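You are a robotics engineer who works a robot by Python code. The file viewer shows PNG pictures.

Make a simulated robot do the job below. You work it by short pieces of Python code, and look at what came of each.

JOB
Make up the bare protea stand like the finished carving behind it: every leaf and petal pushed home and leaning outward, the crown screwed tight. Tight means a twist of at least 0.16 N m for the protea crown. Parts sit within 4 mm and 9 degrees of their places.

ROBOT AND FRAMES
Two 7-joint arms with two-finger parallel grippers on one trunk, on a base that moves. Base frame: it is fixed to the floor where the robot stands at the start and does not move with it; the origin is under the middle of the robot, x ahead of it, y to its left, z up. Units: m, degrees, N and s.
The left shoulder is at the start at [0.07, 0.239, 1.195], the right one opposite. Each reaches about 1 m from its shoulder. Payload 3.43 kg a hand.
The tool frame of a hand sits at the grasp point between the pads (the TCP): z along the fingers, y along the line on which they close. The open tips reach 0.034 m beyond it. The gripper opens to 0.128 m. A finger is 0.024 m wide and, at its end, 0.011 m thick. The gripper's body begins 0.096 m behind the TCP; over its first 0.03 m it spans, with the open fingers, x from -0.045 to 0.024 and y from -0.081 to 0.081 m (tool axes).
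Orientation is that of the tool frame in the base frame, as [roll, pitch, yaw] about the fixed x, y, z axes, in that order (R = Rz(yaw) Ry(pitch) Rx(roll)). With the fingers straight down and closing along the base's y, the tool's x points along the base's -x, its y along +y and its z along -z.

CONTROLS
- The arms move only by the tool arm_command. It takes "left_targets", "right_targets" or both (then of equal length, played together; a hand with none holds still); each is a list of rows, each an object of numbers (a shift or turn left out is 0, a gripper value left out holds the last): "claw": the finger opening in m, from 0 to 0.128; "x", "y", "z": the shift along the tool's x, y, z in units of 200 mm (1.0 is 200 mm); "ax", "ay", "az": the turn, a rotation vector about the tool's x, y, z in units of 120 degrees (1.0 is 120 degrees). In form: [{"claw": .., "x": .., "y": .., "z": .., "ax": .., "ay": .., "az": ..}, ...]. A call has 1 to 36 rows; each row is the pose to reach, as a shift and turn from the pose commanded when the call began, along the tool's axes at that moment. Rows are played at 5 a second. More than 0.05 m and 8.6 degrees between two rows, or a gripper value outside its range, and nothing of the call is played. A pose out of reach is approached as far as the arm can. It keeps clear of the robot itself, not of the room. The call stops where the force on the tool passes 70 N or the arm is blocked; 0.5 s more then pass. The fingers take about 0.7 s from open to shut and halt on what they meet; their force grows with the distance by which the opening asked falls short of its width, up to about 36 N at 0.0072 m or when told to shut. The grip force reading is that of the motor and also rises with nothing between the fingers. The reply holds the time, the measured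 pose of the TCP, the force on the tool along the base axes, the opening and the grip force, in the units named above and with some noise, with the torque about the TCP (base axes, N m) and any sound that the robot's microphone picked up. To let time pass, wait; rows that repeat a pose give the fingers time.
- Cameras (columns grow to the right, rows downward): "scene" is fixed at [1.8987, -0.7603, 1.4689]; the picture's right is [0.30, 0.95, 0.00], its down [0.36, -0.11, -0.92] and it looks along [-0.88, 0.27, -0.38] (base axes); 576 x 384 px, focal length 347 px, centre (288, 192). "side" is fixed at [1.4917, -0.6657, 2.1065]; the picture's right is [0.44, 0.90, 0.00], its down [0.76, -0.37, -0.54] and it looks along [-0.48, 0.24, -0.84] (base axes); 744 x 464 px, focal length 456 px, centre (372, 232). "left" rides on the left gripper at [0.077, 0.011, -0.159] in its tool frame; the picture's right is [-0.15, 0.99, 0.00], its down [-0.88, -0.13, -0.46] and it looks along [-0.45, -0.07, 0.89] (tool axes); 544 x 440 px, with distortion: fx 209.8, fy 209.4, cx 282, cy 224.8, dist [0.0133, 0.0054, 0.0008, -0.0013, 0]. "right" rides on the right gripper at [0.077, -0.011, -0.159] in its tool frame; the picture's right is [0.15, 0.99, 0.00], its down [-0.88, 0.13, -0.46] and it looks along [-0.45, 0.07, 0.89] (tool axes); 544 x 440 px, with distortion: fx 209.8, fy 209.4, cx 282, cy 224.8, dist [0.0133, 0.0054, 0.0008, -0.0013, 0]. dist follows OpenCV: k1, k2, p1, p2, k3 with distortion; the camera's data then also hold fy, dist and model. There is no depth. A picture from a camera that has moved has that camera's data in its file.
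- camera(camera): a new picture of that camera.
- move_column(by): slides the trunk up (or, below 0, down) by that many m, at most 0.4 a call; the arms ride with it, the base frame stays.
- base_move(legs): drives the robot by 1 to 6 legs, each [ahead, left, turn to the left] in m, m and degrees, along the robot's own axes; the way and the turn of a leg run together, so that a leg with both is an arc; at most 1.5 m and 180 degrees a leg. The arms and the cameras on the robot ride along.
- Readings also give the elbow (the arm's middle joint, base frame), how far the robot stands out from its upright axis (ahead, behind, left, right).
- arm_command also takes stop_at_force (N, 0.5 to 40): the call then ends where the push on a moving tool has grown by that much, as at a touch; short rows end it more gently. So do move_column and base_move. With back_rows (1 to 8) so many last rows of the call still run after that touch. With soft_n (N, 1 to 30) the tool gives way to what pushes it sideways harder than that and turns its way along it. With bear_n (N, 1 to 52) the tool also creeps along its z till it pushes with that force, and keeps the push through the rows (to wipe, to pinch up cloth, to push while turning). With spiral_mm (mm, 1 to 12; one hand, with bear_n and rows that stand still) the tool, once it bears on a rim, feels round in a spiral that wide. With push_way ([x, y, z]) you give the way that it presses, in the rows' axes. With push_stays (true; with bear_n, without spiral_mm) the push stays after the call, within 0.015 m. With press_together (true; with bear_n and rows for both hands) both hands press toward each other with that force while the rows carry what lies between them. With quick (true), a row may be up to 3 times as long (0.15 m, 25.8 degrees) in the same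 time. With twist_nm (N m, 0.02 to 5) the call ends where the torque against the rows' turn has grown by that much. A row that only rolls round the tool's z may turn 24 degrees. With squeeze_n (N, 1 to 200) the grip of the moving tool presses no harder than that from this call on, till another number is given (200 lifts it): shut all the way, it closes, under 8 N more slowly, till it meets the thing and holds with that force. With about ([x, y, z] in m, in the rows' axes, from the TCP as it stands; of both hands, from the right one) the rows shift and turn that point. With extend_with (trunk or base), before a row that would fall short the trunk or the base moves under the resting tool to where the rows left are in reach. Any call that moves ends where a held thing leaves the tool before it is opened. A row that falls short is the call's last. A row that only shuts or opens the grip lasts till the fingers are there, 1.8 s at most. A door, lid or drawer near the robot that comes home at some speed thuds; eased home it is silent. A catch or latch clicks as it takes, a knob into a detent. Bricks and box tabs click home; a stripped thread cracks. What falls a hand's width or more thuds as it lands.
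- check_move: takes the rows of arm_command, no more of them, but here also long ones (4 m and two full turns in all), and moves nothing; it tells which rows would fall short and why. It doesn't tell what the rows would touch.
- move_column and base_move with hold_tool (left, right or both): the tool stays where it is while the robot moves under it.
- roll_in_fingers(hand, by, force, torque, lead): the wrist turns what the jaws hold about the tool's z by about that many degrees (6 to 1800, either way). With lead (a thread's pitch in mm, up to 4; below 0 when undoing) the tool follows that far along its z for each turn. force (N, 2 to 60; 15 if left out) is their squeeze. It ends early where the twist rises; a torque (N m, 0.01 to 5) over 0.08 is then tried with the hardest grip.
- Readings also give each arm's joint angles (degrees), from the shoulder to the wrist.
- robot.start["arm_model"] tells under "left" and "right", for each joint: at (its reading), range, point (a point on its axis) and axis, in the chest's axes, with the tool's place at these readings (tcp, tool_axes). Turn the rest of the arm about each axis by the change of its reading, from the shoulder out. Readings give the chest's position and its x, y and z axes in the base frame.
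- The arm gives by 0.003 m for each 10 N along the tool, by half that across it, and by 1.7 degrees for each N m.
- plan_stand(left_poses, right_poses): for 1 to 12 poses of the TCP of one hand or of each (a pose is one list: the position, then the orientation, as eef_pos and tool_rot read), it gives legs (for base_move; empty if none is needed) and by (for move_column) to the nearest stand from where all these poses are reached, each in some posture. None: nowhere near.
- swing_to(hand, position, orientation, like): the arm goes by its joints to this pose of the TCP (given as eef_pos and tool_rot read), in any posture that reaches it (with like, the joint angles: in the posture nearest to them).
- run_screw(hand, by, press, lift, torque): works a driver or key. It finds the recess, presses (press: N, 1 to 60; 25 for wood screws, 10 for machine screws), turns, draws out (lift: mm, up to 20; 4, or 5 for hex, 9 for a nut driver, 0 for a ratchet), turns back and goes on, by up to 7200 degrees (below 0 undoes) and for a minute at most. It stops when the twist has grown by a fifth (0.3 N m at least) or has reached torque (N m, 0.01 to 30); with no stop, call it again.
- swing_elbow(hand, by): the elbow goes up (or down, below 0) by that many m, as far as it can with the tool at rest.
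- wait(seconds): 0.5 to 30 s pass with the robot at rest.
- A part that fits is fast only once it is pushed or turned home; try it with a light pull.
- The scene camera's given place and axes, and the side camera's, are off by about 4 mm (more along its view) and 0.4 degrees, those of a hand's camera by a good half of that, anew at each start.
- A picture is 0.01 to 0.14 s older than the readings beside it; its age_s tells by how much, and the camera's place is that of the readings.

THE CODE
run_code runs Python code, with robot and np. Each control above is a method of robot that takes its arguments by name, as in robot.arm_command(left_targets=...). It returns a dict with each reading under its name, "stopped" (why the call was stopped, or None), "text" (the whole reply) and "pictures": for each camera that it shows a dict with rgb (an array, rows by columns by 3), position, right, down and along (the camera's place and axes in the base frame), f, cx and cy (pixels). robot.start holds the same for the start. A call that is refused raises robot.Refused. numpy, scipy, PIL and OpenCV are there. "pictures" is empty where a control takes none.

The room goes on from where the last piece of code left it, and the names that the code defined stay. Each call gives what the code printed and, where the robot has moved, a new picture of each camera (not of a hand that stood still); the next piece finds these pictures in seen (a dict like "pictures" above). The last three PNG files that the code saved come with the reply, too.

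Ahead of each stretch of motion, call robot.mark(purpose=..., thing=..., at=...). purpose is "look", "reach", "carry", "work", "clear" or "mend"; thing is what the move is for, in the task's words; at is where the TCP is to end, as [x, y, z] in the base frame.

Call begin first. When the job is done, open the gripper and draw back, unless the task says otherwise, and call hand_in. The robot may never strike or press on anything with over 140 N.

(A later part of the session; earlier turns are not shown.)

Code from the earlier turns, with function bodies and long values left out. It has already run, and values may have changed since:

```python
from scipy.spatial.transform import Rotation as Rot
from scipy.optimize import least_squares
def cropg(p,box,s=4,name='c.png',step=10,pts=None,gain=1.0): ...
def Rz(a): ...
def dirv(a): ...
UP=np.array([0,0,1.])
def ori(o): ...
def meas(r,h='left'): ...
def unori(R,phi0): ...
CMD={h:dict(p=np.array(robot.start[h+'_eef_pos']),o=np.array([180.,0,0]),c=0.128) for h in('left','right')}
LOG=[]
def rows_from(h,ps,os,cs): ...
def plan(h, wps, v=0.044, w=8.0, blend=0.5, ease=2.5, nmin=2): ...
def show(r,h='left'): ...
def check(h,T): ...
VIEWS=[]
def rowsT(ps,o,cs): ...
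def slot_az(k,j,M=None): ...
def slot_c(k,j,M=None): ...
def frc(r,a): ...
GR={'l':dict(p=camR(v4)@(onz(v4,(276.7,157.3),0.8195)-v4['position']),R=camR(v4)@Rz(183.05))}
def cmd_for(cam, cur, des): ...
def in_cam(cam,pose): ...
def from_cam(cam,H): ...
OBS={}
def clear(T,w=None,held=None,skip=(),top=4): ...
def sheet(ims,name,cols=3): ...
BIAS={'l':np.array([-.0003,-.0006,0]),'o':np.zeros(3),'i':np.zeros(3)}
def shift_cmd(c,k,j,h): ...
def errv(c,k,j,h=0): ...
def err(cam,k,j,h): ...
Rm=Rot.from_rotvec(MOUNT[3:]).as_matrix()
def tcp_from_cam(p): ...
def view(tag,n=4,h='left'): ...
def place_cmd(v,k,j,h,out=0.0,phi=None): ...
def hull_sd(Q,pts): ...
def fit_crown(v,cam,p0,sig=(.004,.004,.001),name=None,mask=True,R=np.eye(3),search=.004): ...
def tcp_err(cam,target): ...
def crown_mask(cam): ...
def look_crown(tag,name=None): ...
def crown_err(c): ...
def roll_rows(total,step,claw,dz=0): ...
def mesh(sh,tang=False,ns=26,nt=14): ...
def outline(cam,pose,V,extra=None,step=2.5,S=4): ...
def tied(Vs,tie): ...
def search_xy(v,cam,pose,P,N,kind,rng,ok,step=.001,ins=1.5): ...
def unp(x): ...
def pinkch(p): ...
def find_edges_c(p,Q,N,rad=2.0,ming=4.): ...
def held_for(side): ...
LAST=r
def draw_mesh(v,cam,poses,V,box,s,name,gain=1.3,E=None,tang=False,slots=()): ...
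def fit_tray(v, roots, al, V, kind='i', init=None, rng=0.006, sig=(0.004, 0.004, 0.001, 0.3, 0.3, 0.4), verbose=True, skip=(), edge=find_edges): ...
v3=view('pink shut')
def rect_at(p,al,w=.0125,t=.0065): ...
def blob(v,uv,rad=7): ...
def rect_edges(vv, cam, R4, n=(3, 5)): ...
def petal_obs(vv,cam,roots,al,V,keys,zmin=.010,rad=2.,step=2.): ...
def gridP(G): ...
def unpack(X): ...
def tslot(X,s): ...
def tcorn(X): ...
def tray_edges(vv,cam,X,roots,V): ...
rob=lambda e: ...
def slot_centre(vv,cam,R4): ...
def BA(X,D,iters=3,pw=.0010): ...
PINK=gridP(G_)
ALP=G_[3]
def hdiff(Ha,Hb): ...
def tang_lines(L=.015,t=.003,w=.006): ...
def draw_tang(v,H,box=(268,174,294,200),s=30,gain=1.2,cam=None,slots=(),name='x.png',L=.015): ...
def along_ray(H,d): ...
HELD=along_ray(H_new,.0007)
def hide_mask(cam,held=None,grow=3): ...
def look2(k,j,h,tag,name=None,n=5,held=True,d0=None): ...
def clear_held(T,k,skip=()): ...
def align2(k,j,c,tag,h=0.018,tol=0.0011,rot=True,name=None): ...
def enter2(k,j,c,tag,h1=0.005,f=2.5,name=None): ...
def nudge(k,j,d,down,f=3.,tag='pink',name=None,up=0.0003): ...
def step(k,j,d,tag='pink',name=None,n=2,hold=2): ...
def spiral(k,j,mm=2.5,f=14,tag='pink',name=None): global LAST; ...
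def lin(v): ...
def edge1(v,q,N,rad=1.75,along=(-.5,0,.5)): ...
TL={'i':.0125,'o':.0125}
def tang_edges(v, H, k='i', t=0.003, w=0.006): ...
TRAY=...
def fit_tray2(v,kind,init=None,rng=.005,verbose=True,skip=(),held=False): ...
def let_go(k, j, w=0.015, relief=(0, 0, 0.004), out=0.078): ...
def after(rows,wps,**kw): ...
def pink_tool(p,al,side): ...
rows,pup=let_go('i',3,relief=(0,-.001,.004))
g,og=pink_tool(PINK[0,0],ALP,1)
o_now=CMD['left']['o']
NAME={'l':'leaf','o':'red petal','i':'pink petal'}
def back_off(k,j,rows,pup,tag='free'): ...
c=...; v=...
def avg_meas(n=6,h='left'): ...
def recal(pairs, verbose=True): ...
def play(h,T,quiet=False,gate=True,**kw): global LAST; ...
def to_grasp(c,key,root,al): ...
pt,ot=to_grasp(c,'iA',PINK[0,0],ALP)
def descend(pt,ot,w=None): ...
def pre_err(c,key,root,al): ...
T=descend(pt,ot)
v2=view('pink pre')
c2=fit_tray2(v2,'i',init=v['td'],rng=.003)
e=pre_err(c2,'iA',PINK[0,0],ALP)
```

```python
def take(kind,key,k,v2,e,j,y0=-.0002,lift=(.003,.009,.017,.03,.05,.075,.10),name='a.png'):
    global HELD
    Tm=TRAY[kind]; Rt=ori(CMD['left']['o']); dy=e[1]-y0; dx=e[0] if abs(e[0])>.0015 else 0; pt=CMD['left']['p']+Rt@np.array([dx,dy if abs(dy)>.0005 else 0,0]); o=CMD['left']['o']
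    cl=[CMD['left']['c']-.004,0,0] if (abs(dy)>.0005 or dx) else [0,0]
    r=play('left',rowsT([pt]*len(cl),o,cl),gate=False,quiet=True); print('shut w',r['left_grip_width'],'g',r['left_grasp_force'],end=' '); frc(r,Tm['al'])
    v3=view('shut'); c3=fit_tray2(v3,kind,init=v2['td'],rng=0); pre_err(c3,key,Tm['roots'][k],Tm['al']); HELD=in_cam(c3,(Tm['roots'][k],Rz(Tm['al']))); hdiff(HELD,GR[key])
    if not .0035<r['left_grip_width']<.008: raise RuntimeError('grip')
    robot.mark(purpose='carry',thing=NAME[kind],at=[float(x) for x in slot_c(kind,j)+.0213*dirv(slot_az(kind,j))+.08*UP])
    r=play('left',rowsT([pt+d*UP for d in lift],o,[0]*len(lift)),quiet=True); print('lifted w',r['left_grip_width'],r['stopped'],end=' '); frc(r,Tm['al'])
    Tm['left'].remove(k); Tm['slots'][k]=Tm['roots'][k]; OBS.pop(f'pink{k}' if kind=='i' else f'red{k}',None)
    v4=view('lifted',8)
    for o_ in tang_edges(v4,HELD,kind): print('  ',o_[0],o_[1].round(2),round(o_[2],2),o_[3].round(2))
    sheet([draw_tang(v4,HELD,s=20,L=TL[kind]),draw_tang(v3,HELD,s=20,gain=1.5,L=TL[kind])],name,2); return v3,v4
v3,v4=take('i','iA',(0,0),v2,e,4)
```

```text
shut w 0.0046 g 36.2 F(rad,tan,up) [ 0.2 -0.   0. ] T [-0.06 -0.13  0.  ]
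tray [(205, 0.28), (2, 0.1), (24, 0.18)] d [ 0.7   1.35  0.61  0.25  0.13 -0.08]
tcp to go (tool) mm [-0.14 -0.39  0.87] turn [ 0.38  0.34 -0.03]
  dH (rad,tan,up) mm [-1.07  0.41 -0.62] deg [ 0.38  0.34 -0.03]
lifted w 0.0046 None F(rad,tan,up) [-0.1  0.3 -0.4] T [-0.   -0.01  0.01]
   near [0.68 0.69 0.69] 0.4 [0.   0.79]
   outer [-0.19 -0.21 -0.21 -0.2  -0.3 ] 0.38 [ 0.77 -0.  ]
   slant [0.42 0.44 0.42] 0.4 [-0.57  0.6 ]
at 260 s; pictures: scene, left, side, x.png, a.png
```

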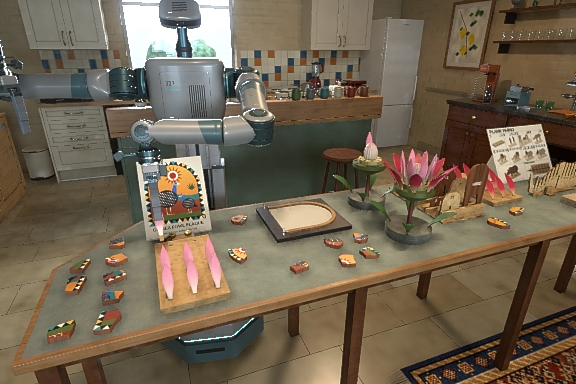

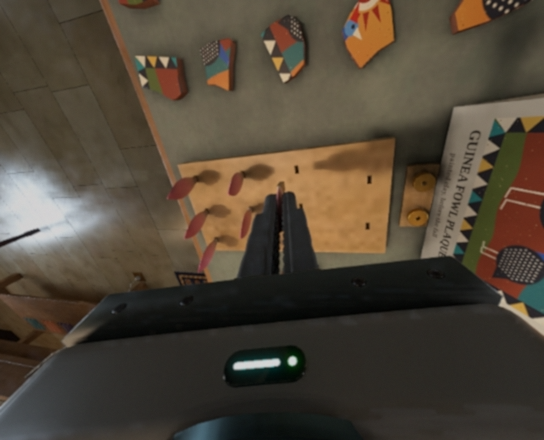

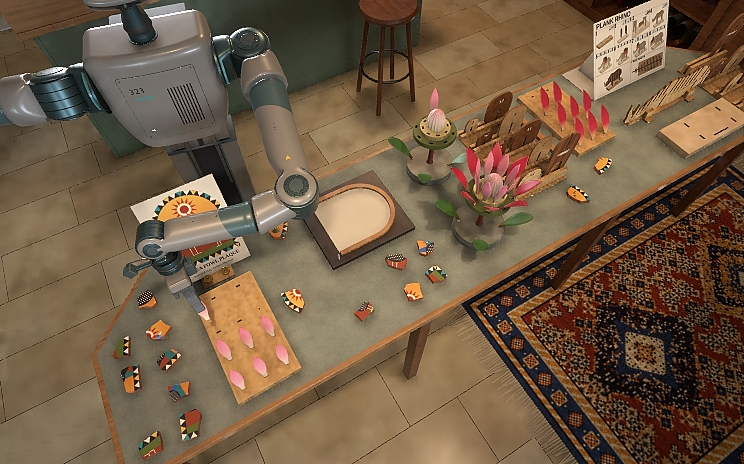

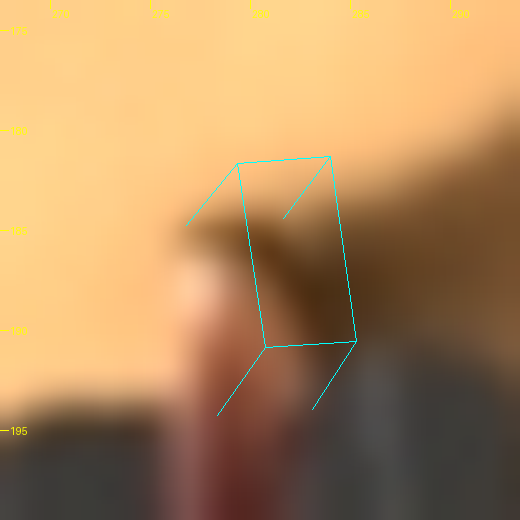

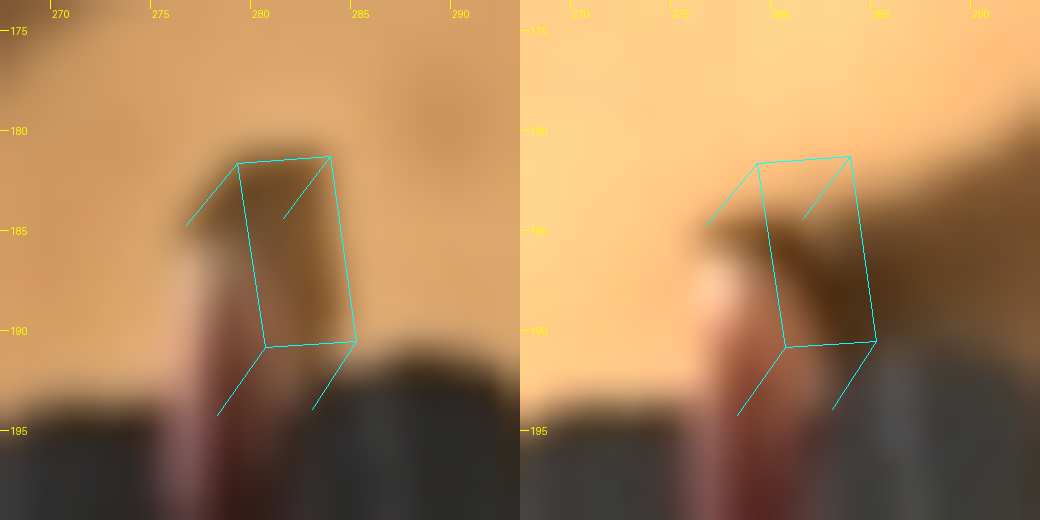

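```python
TREF={'near':.16,'outer':-.12,'slant':-.17}; BIAS['i']=np.zeros(3)
def tang_fix(v,k):
    global HELD
    for it in range(2):
        ob=[o_ for o_ in tang_edges(v,HELD,k) if np.isfinite(o_[1]).sum()>=2 and o_[2]>.15]
        if len(ob)<2: print('no tang fit'); return False
        W=np.array([.6 if o_[0]=='slant' else 1 for o_ in ob]); A=np.array([o_[3] for o_ in ob])*W[:,None]; b=np.array([np.nanmedian(o_[1])-TREF[o_[0]] for o_ in ob])*W
        x=np.linalg.lstsq(A,b,rcond=None)[0]; HELD=dict(p=HELD['p']+HELD['R']@np.r_[x*1e-3,0],R=HELD['R'])
        if it==0: print('tang fix mm',x.round(2),'res',((b-A@x)/W).round(2))
    return True
def carry_pink(v4,j,phi,zc=1.25):
    a=slot_az('i',j); pt,ot=place_cmd(v4,'i',j,.027,phi=phi); o0=CMD['left']['o']; mix=lambda f_:o0+(ot-o0)*f_
    top=np.r_[(pt+.010*dirv(a))[:2],zc]
    return plan('left',[([.86,-.58,1.14],mix(.2),0),([.745,-.24,zc-.012],mix(.65),0),(top,ot,0),(pt+.03*UP+.002*dirv(a),ot,0),(pt+.0005*dirv(a),ot,0)])
tang_fix(v4,'i'); j=4
T=carry_pink(v4,j,296); m1=clear(T,w=.005); m2=clear_held(T,'i')
if m1>.008 and m2>.004:
    r=play('left',T); v5,c5=look2('i',j,.027,'pink over')
    v6,c6=align2('i',j,c5,'pink',h=.0165,name='a.png')
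```

```text
tang fix mm [-0.14  0.7 ] res [-0.02  0.02  0.09]
clearance mm [('i3/finger', 19), ('crown/finger', 31), ('stand/finger', 75), ('pink(1, 0)/finger', 88)]
part clearance mm [('crown', 12), ('stand', 13), ('i3', 18)]
t 266.4 stop: None | p [0.5288, -0.0144, 1.1251] o [296.14   0.5  -13.8 ] F [-0.1, 0.3, 0.8] T [0.02, -0.03, 0.0] w 0.0046 g 35.8 
   q [97.6, 136.8, -87.4, 118.5, -95.1, 86.3, -74.8] elbow [0.1605, -0.1326, 1.3016]
    ["left joints allow a turn about the tool's z of: [90.0, -250.0]"]
pnp 32 pts rms 0.1 med 0.05 bias -0.28 d [-1.11  1.84 -0.58  0.04  0.04  0.01]
   slots i5 i6 i7 o5 o6 o7   to go (rad,tan,up) mm [-3.07  3.19  3.39] turn [ 0.09 -0.27 -0.03]
pnp 32 pts rms 0.1 med 0.05 bias -0.28 d [-1.08  2.77 -0.1   0.05  0.03 -0.  ]
   slots i5 i6 i7 o5 o6 o7   to go (rad,tan,up) mm [-0.27  0.08  0.54] turn [-0.26  0.19 -0.1 ]
at 267 s; pictures: scene, left, side, x.png, a.png
```

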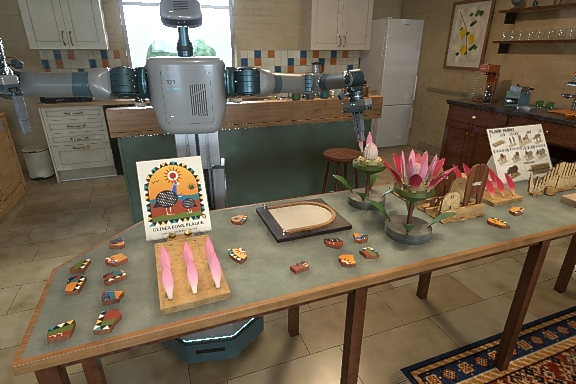

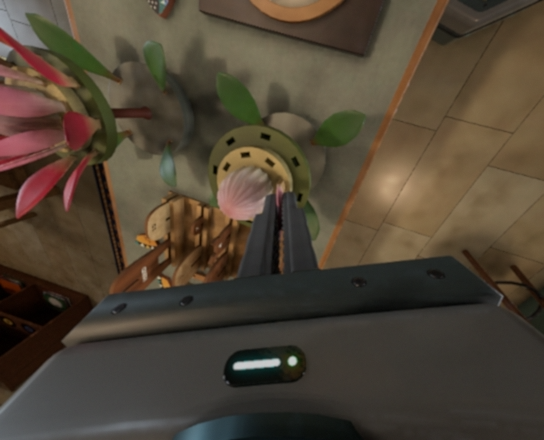

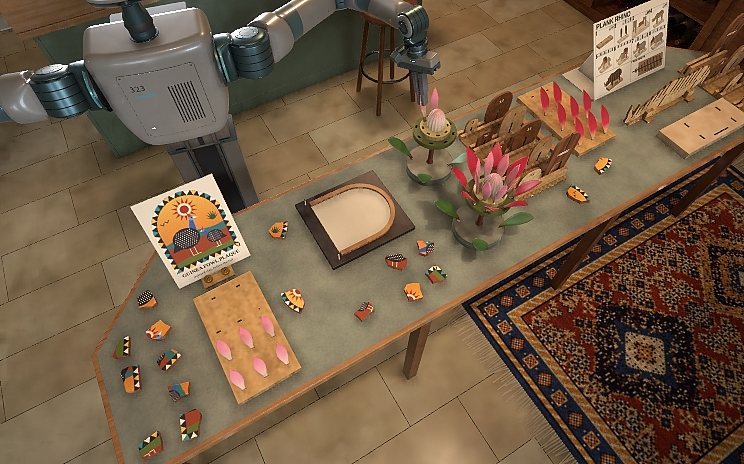

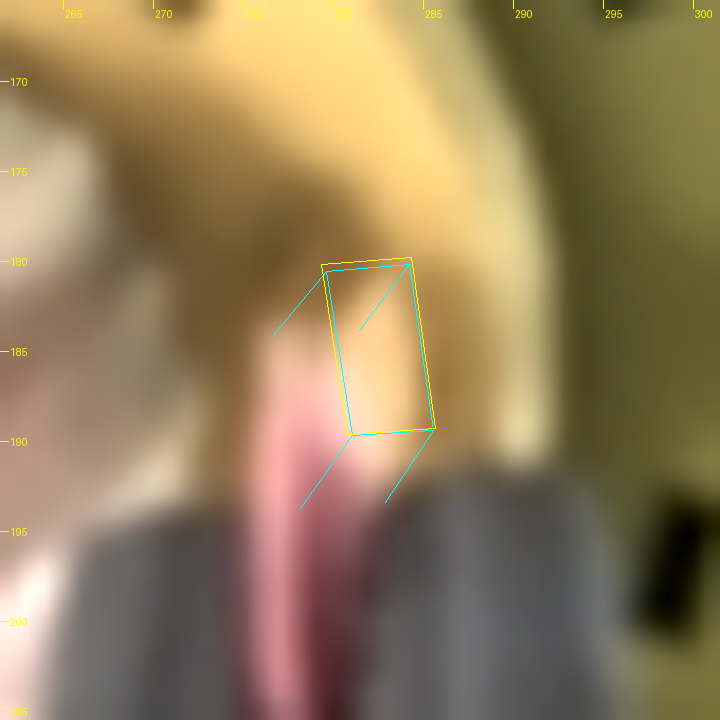

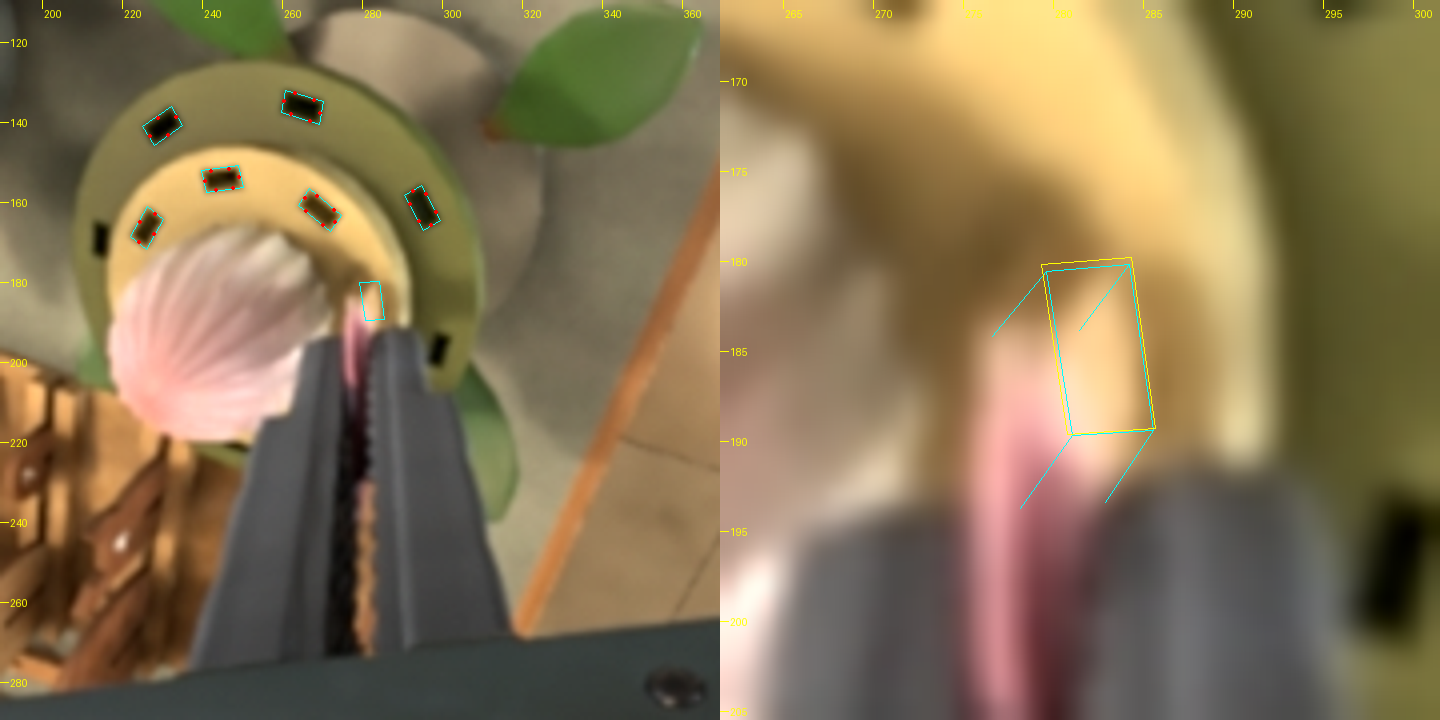

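```python
def enter2(k,j,c,tag,h1=0.003,f=7.,name=None):
    a=slot_az(k,j); e=errv(c,k,j); h0=-e[2]; top=shift_cmd(c,k,j,h0); o=CMD['left']['o']; n=int(np.ceil((h0-h1)/.003))
    first=[top-.001*UP] if np.linalg.norm(e[:2])>.0004 else []
    ps=first+[top-(h0-h1)*(i+1)/n*UP for i in range(n)]
    r=play('left',rowsT(ps,o,[0]*len(ps)),stop_at_force=f,quiet=True); print('enter:',(r['stopped'] or '')[:18],end=' '); frc(r,a)
    v,c=look2(k,j,0,tag,name=name); return r,v,c
robot.mark(purpose='work',thing='pink petal',at=list(CMD['left']['p']-.018*UP))
r,v7,c7=enter2('i',j,c6,'pink',name='a.png')
```

```text
enter: stopped in row 4 ( F(rad,tan,up) [ 1.3 -0.2  1.9] T [-0.   -0.03  0.01]
pnp 32 pts rms 0.09 med 0.04 bias -0.28 d [-0.78  1.85 -0.76  0.04  0.04  0.  ]
   slots i5 i6 i7 o5 o6 o7   to go (rad,tan,up) mm [ -0.28  -0.07 -14.97] turn [-0.45  0.34  0.03]
at 269 s; pictures: scene, side, x.png, a.png
```

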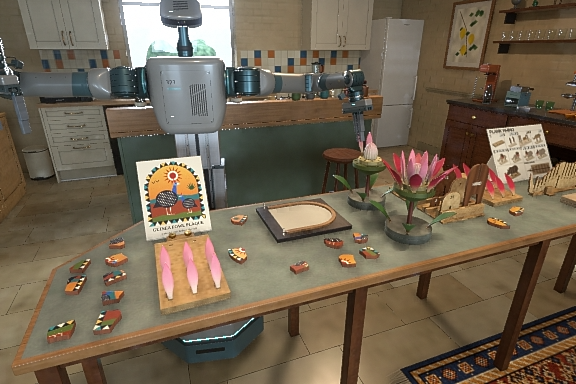

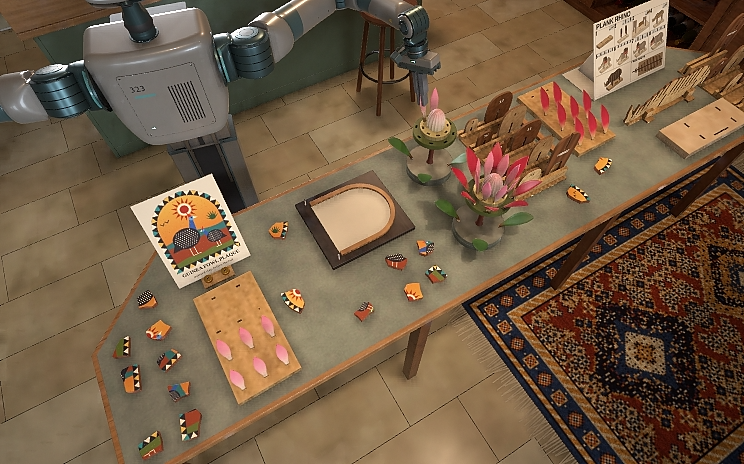

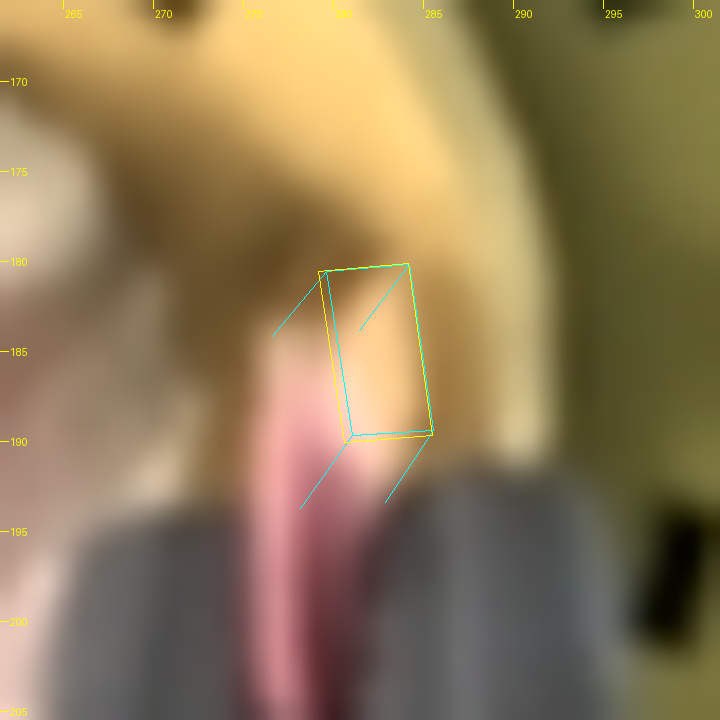

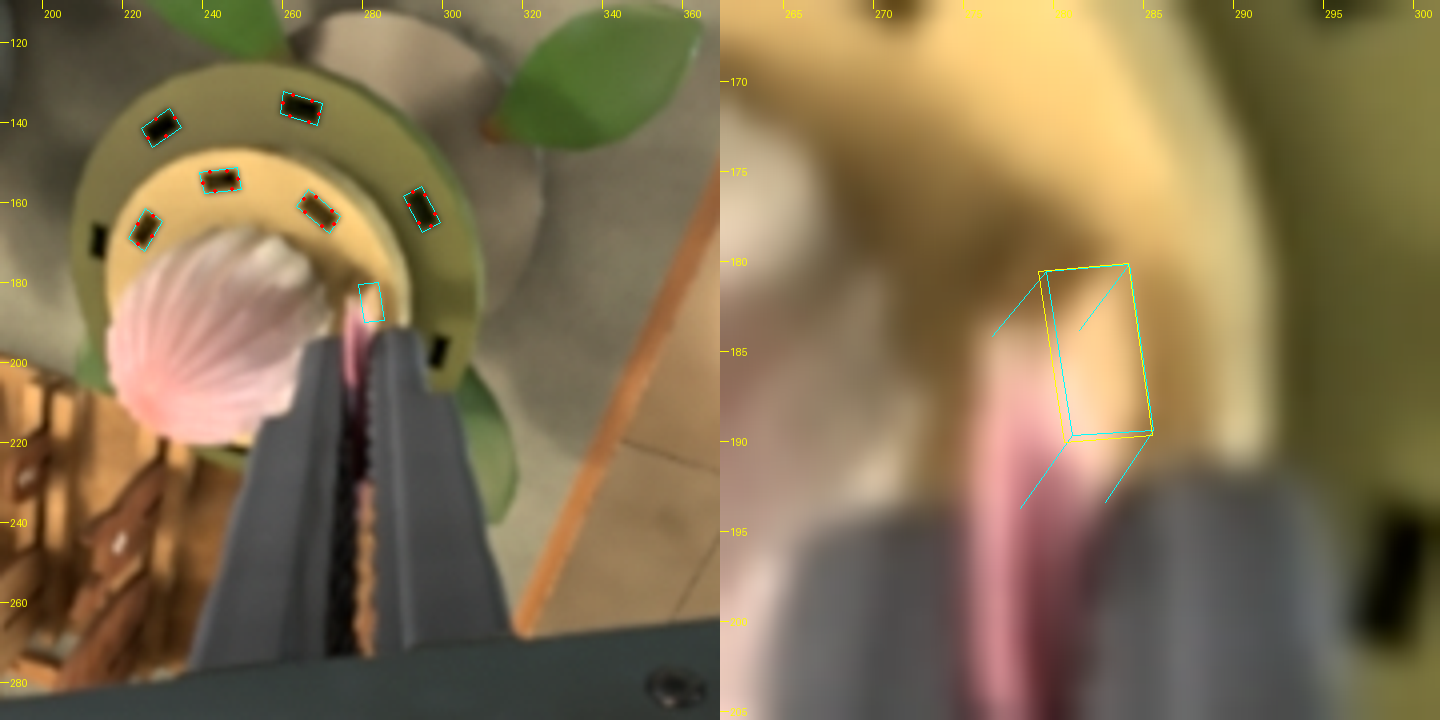

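```python
TL['i']=.0148; TREF={'near':-.1,'outer':-.1,'slant':-.29}; tang_fix(v4,'i'); err(c7,'i',j,0)
def nudge(k,j,d,down,f=7.,tag='pink',name=None,up=0.0008):
    a=slot_az(k,j); p=CMD['left']['p']+Rz(a)@np.r_[d,0]; n=int(np.ceil(down/.003)); o=CMD['left']['o']
    r=play('left',rowsT([p+up*UP,p]+[p-down*(i+1)/n*UP for i in range(n)],o,[0]*(n+2)),stop_at_force=f,quiet=True); print('nudge:',(r['stopped'] or '')[:18],end=' '); frc(r,a)
    v,c=look2(k,j,0,tag,name=name); return r,v,c
r,v8,c8=nudge('i',j,[.0009,.0005],.012,name='a.png')
```

```text
tang fix mm [-0.63 -0.32] res [-0.01  0.01  0.04]
  to go (rad,tan,up) mm [  0.35   0.26 -14.97] turn [-0.45  0.34  0.03]
nudge: stopped in row 5 ( F(rad,tan,up) [0.1 0.7 2.2] T [ 0.02  0.04 -0.03]
pnp 32 pts rms 0.11 med 0.06 bias -0.3 d [-0.88  2.2  -0.13  0.05  0.03 -0.  ]
   slots i5 i6 i7 o5 o6 o7   to go (rad,tan,up) mm [ -0.01  -0.71 -14.8 ] turn [-0.29 -0.29 -0.12]
at 270 s; pictures: scene, side, x.png, a.png
```

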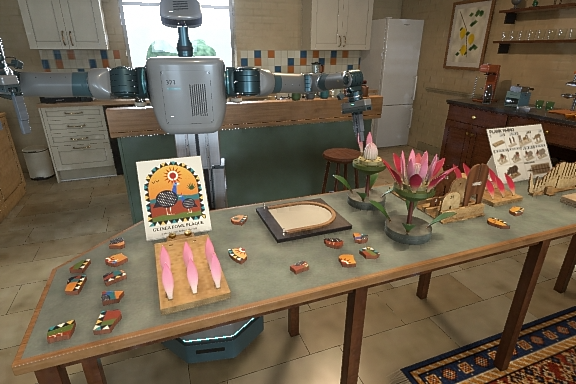

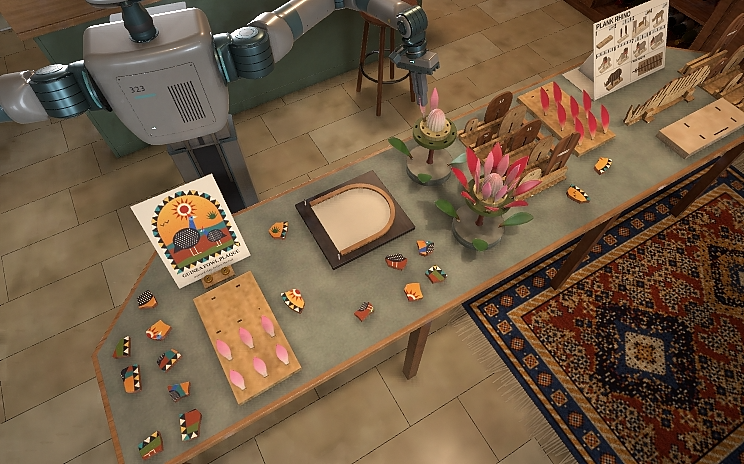

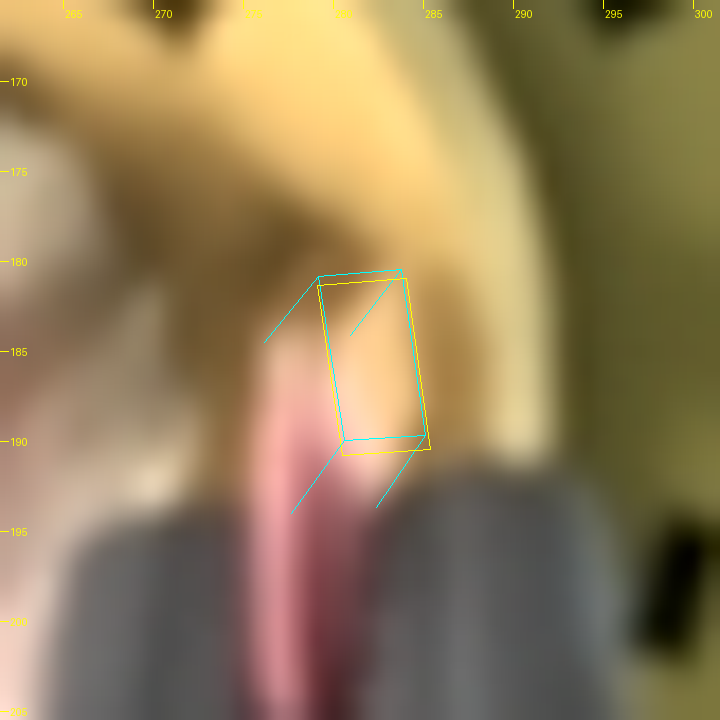

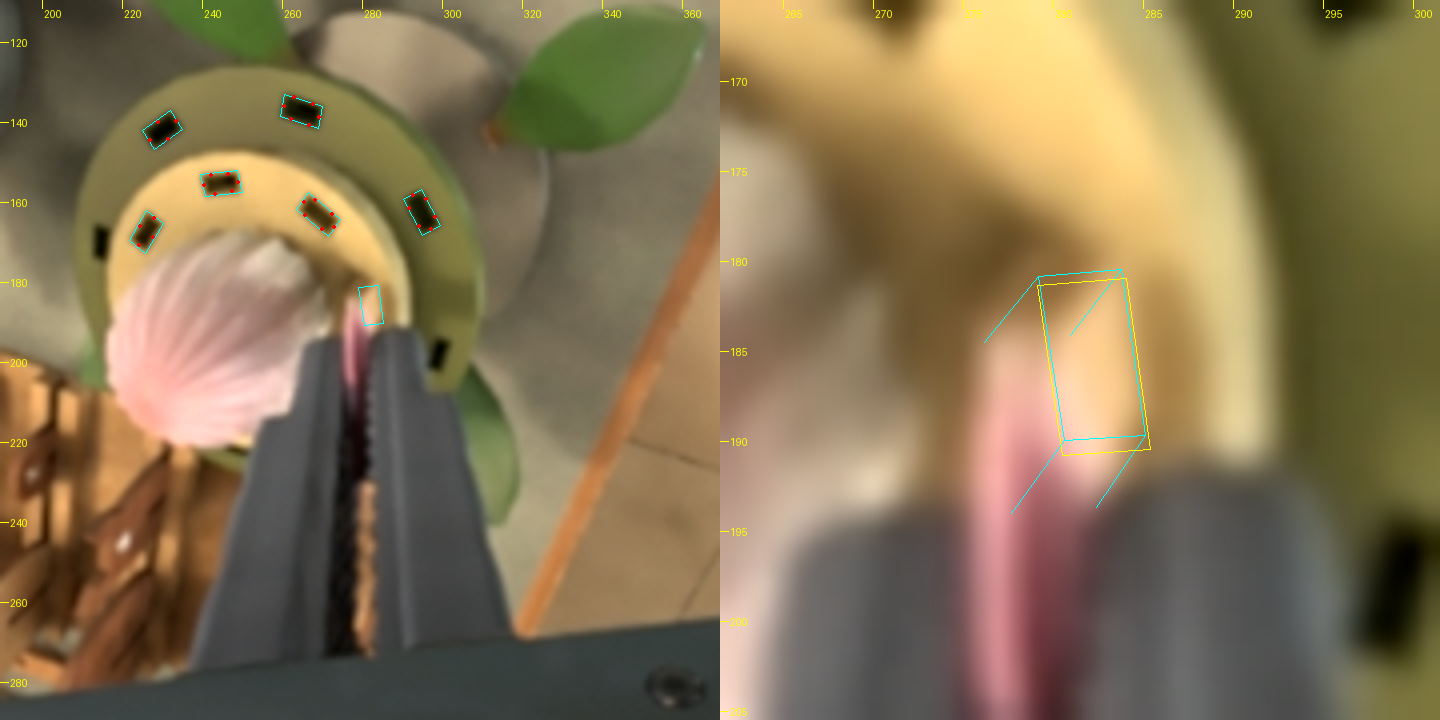

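```python
print([(i,vv['tag']) for i,vv in enumerate(VIEWS)][66:])
ix=[68,69,70]+[i for i,vv in enumerate(VIEWS) if i>70 and vv['tag'] in('pink pre','shut','lifted')]
def gam(v,g=.6): q=dict(v); q['rgb']=(255*(v['rgb']/255.)**g).astype(np.uint8); return q
sheet([cropg(gam(VIEWS[i]),(268,176,294,242),11,'x.png',step=5) for i in ix],'a.png',6)
sheet([cropg(gam(vv,.8),(268,176,294,242),11,'x.png',step=5) for vv in (VIEWS[71],VIEWS[72],VIEWS[75],v5,v6,v8)],'b.png',6)
```

```text
[(66, 'crown free'), (67, 'pink hover'), (68, 'pink pre'), (69, 'pink shut'), (70, 'pink lifted'), (71, 'pink over'), (72, 'pink'), (73, 'pink'), (74, 'pink'), (75, 'pink'), (76, 'pink'), (77, 'pink'), (78, 'free'), (79, 'pink hover'), (80, 'pink pre'), (81, 'shut'), (82, 'lifted'), (83, 'pink over'), (84, 'pink'), (85, 'pink'), (86, 'pink')]
at 270 s; pictures: a.png, x.png, b.png
```

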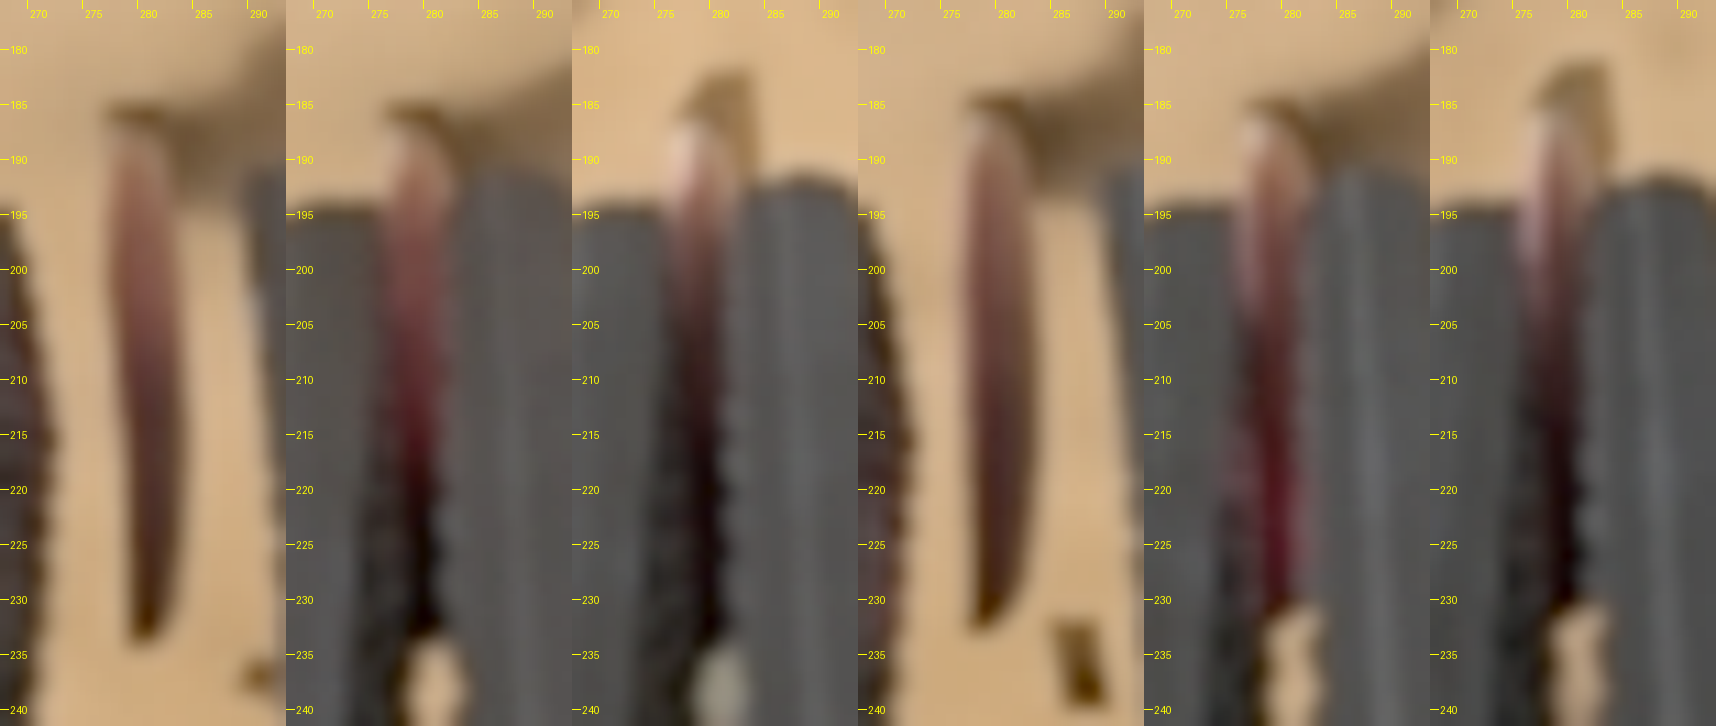

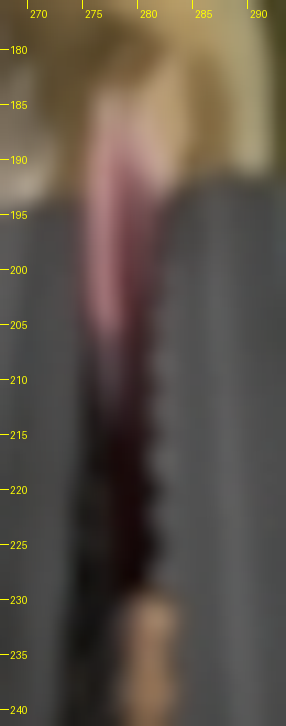

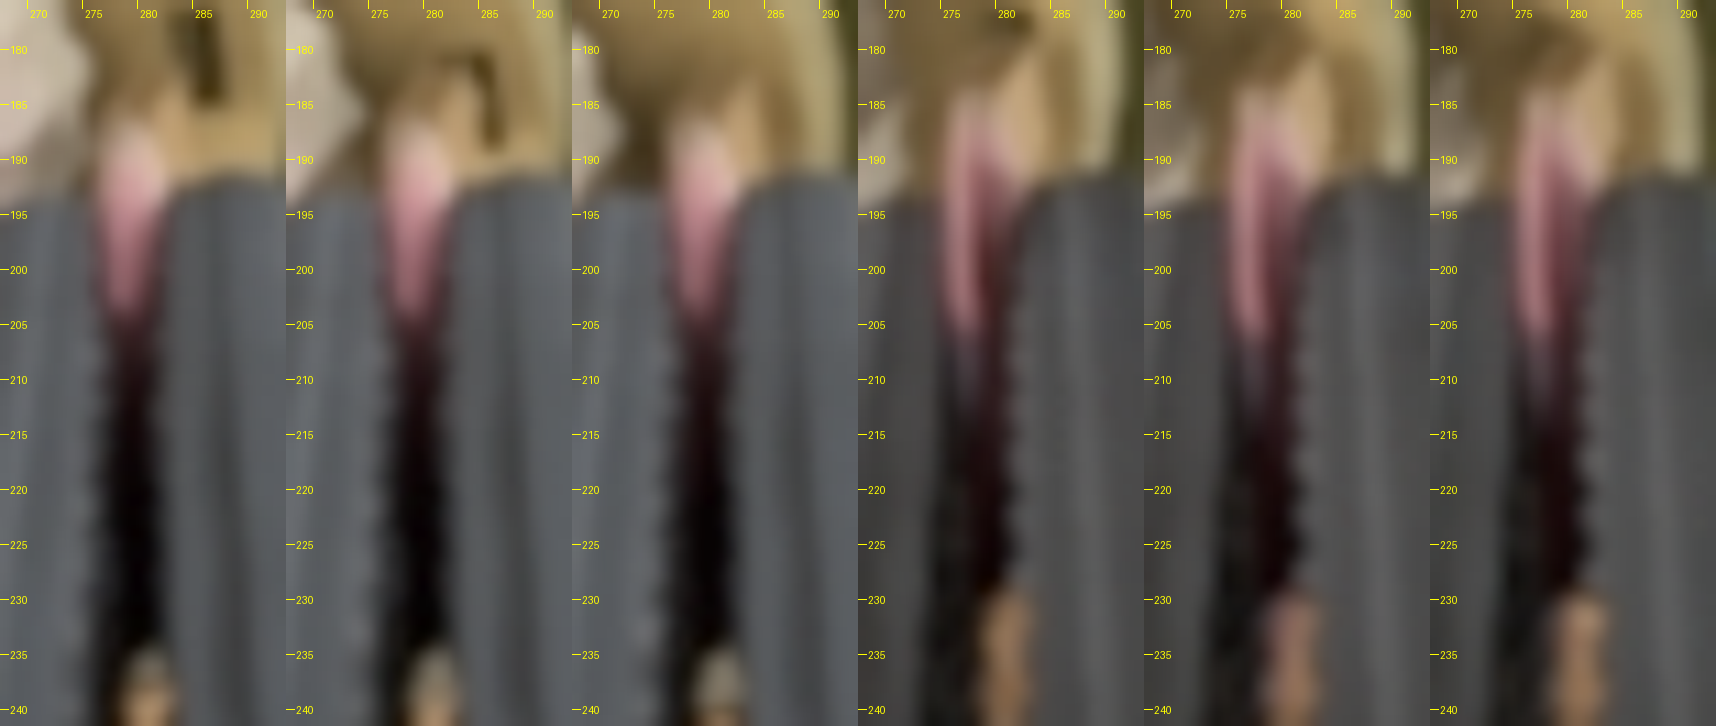

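```python
def stretch(v,box=(268,170,294,196),lo=1,hi=99):
    a=v['rgb'].astype(float); W=a[box[1]:box[3]-4,box[0]+4:box[2]-4]; l,h=np.percentile(W,lo),np.percentile(W,hi); q=dict(v); q['rgb']=np.clip((a-l)/(h-l)*255,0,255).astype(np.uint8); return q
bx=(270,171,292,196)
ims=[draw_tang(stretch(vv),HELD,box=bx,s=20,gain=1,cam=cc,slots=[('i',4)],L=.0148) for vv,cc in ((v5,c5),(v6,c6),(v7,c7),(v8,c8))]+[cropg(stretch(vv),bx,20,'x.png',step=5) for vv in (v5,v6,v7,v8)]
sheet(ims,'a.png',4)
np.set_printoptions(linewidth=200)
print(v5['rgb'][174:190,274:289,0]); print(v8['rgb'][174:190,274:289,0])
```

```text
[[ 99 102 104 106 109 115 131 151 166 172 174 175 174 168 158]
 [ 97 100 102 103 103 106 115 133 148 158 166 170 170 167 161]
 [ 96  99 100  99  96  92  93  99 109 125 151 163 165 164 160]
 [ 96  97  98  96  92  82  75  73  73  94 134 153 157 159 160]
 [ 95  97  97  95  90  81  74  70  68  85 124 145 149 153 160]
 [ 93  96  97  94  92  87  84  84  86 101 124 137 139 144 157]
 [ 91  95  96  97  97  97  94  95 106 125 132 130 126 132 151]
 [ 91  94  98 101 103 100  98 105 128 148 140 124 119 125 146]
 [ 91  95 100 102 103 101 104 124 154 164 145 123 117 123 143]
 [ 91  96 103 108 110 111 121 148 172 172 150 125 117 121 141]
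 [ 89  95 109 126 131 130 144 167 179 175 155 129 116 120 139]
 [ 89  95 121 144 146 144 160 176 181 177 159 131 117 119 136]
 [ 87  98 130 156 155 155 169 181 182 178 164 137 120 121 135]
 [ 88 101 137 165 161 162 174 185 183 180 169 142 123 122 135]
 [ 90 106 143 169 163 163 176 186 185 181 170 144 125 125 136]
 [ 92 110 147 169 161 160 172 184 185 180 166 143 127 127 141]]
[[115 125 137 149 157 162 164 167 170 174 176 170 156 146 142]
 [104 110 119 131 144 152 155 159 165 170 172 170 162 153 146]
 [ 97  98 100 108 123 136 143 150 158 164 167 166 163 156 149]
 [ 91  88  86  87  97 112 124 136 149 157 161 161 160 156 152]
 [ 85  82  78  74  78  89 102 119 137 148 155 157 158 157 155]
 [ 79  77  73  69  72  82  91 104 120 137 148 152 154 156 155]
 [ 74  71  68  68  78  90  93  98 113 133 144 143 143 148 153]
 [ 72  71  69  75  88  94  95 102 123 143 143 134 130 135 147]
 [ 73  73  76  86  96  99 101 117 142 156 145 127 122 127 139]
 [ 75  79  89 102 109 110 118 139 160 163 148 126 118 121 132]
 [ 78  83 103 125 131 130 141 160 169 166 149 126 115 116 126]
 [ 79  85 114 145 149 145 155 169 171 167 153 127 113 113 122]
 [ 81  90 121 155 158 154 165 175 173 168 156 129 113 113 120]
 [ 85  93 125 158 161 161 172 180 175 170 159 131 113 112 121]
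 [ 88  99 131 161 162 162 173 181 178 170 157 130 113 113 121]
 [ 92 105 140 166 160 159 169 180 181 170 147 119 108 110 119]]
at 270 s; pictures: x.png, a.png
```

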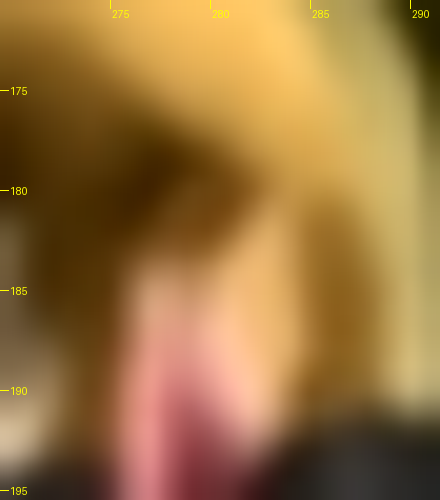

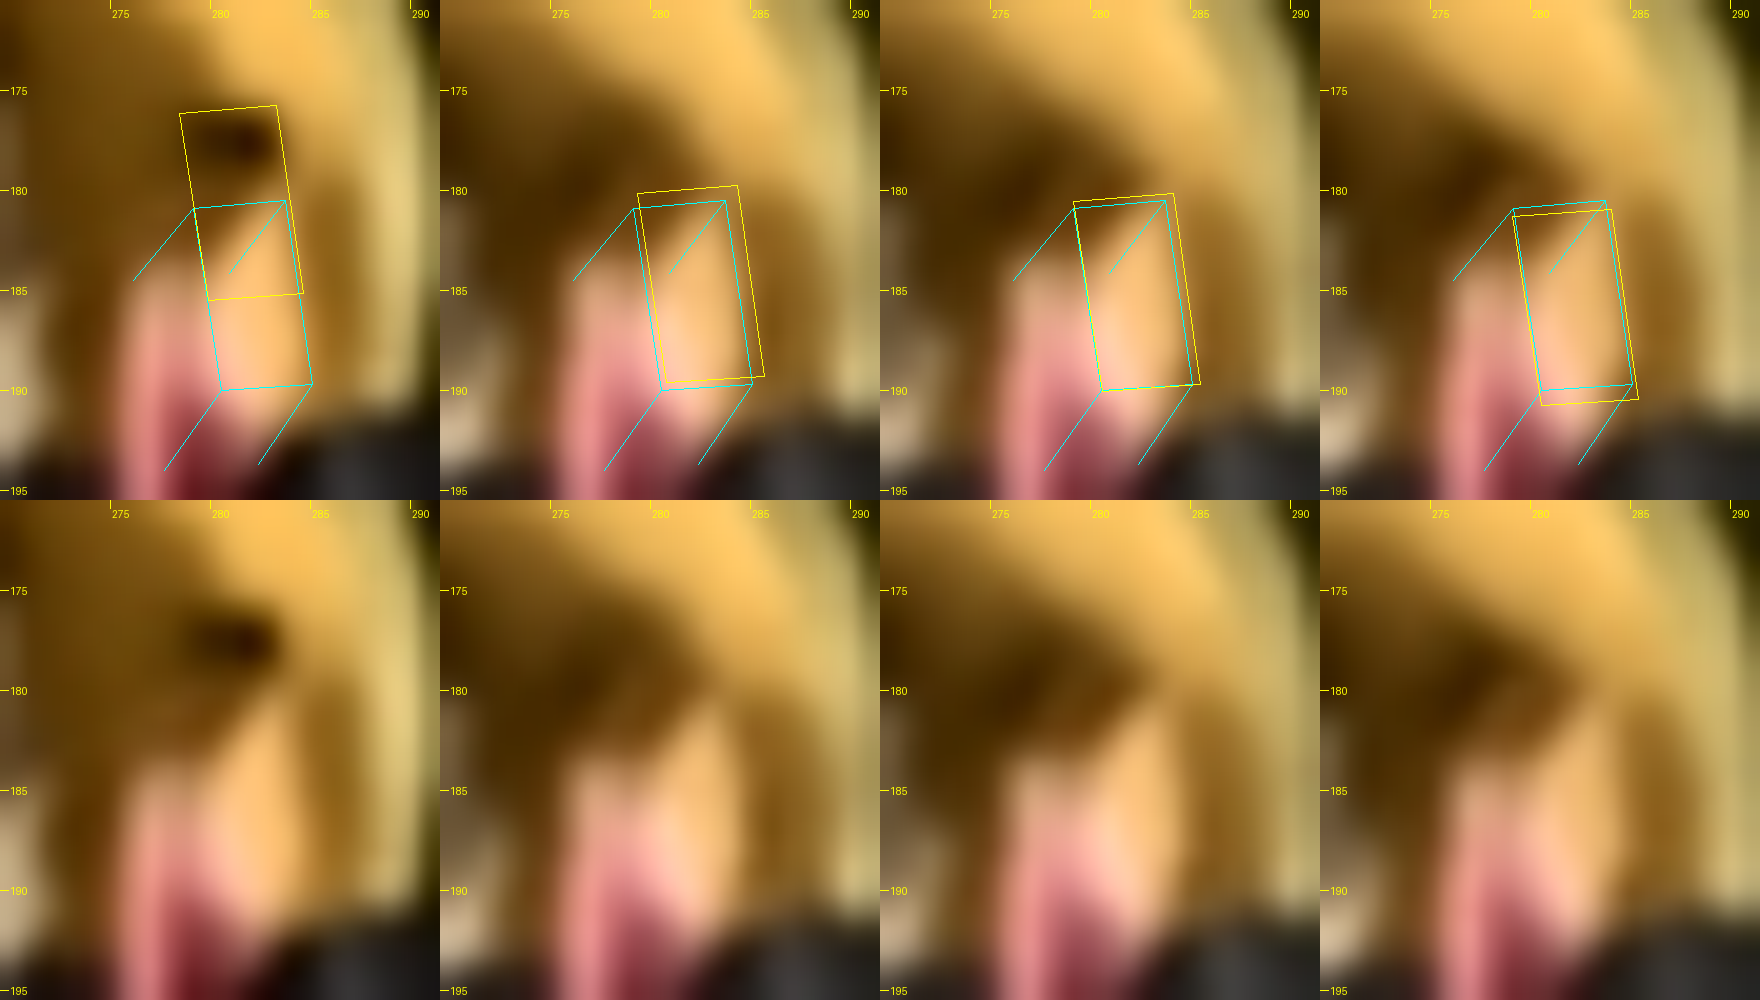

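```python
def hshift(dr,dt,dz=0):
    global HELD
    HELD=dict(p=HELD['p']+HELD['R']@np.array([dr,dt,dz])*1e-3,R=HELD['R'])
hshift(0,1.7); e=errv(c8,'i',j); print(e*1e3)
p=CMD['left']['p']+Rz(slot_az('i',j))@np.r_[e[:2],0]
r=play('left',rowsT([(p+CMD['left']['p'])/2+.002*UP,p+.002*UP],CMD['left']['o'],[0,0]),quiet=True,gate=False); frc(r,slot_az('i',j))
v9,c9=look2('i',j,0,'pink')
sheet([draw_tang(stretch(vv),HELD,box=bx,s=24,gain=1,cam=cc,slots=[('i',4)],L=.0148) for vv,cc in ((v5,c5),(v9,c9))]+[cropg(stretch(v9),bx,24,'x.png',step=5)],'a.png',3)
```

```text
[ -0.0054  -2.4144 -14.8074]
F(rad,tan,up) [-0.3  0.5  0.1] T [ 0.    0.03 -0.01]
pnp 32 pts rms 0.08 med 0.06 bias -0.27 d [-2.26  2.41 -0.33  0.04  0.04  0.03]
   slots i5 i6 i7 o5 o6 o7   to go (rad,tan,up) mm [  0.08  -0.08 -15.98] turn [-0.25  0.42 -0.06]
at 271 s; pictures: scene, side, x.png, a.png
```

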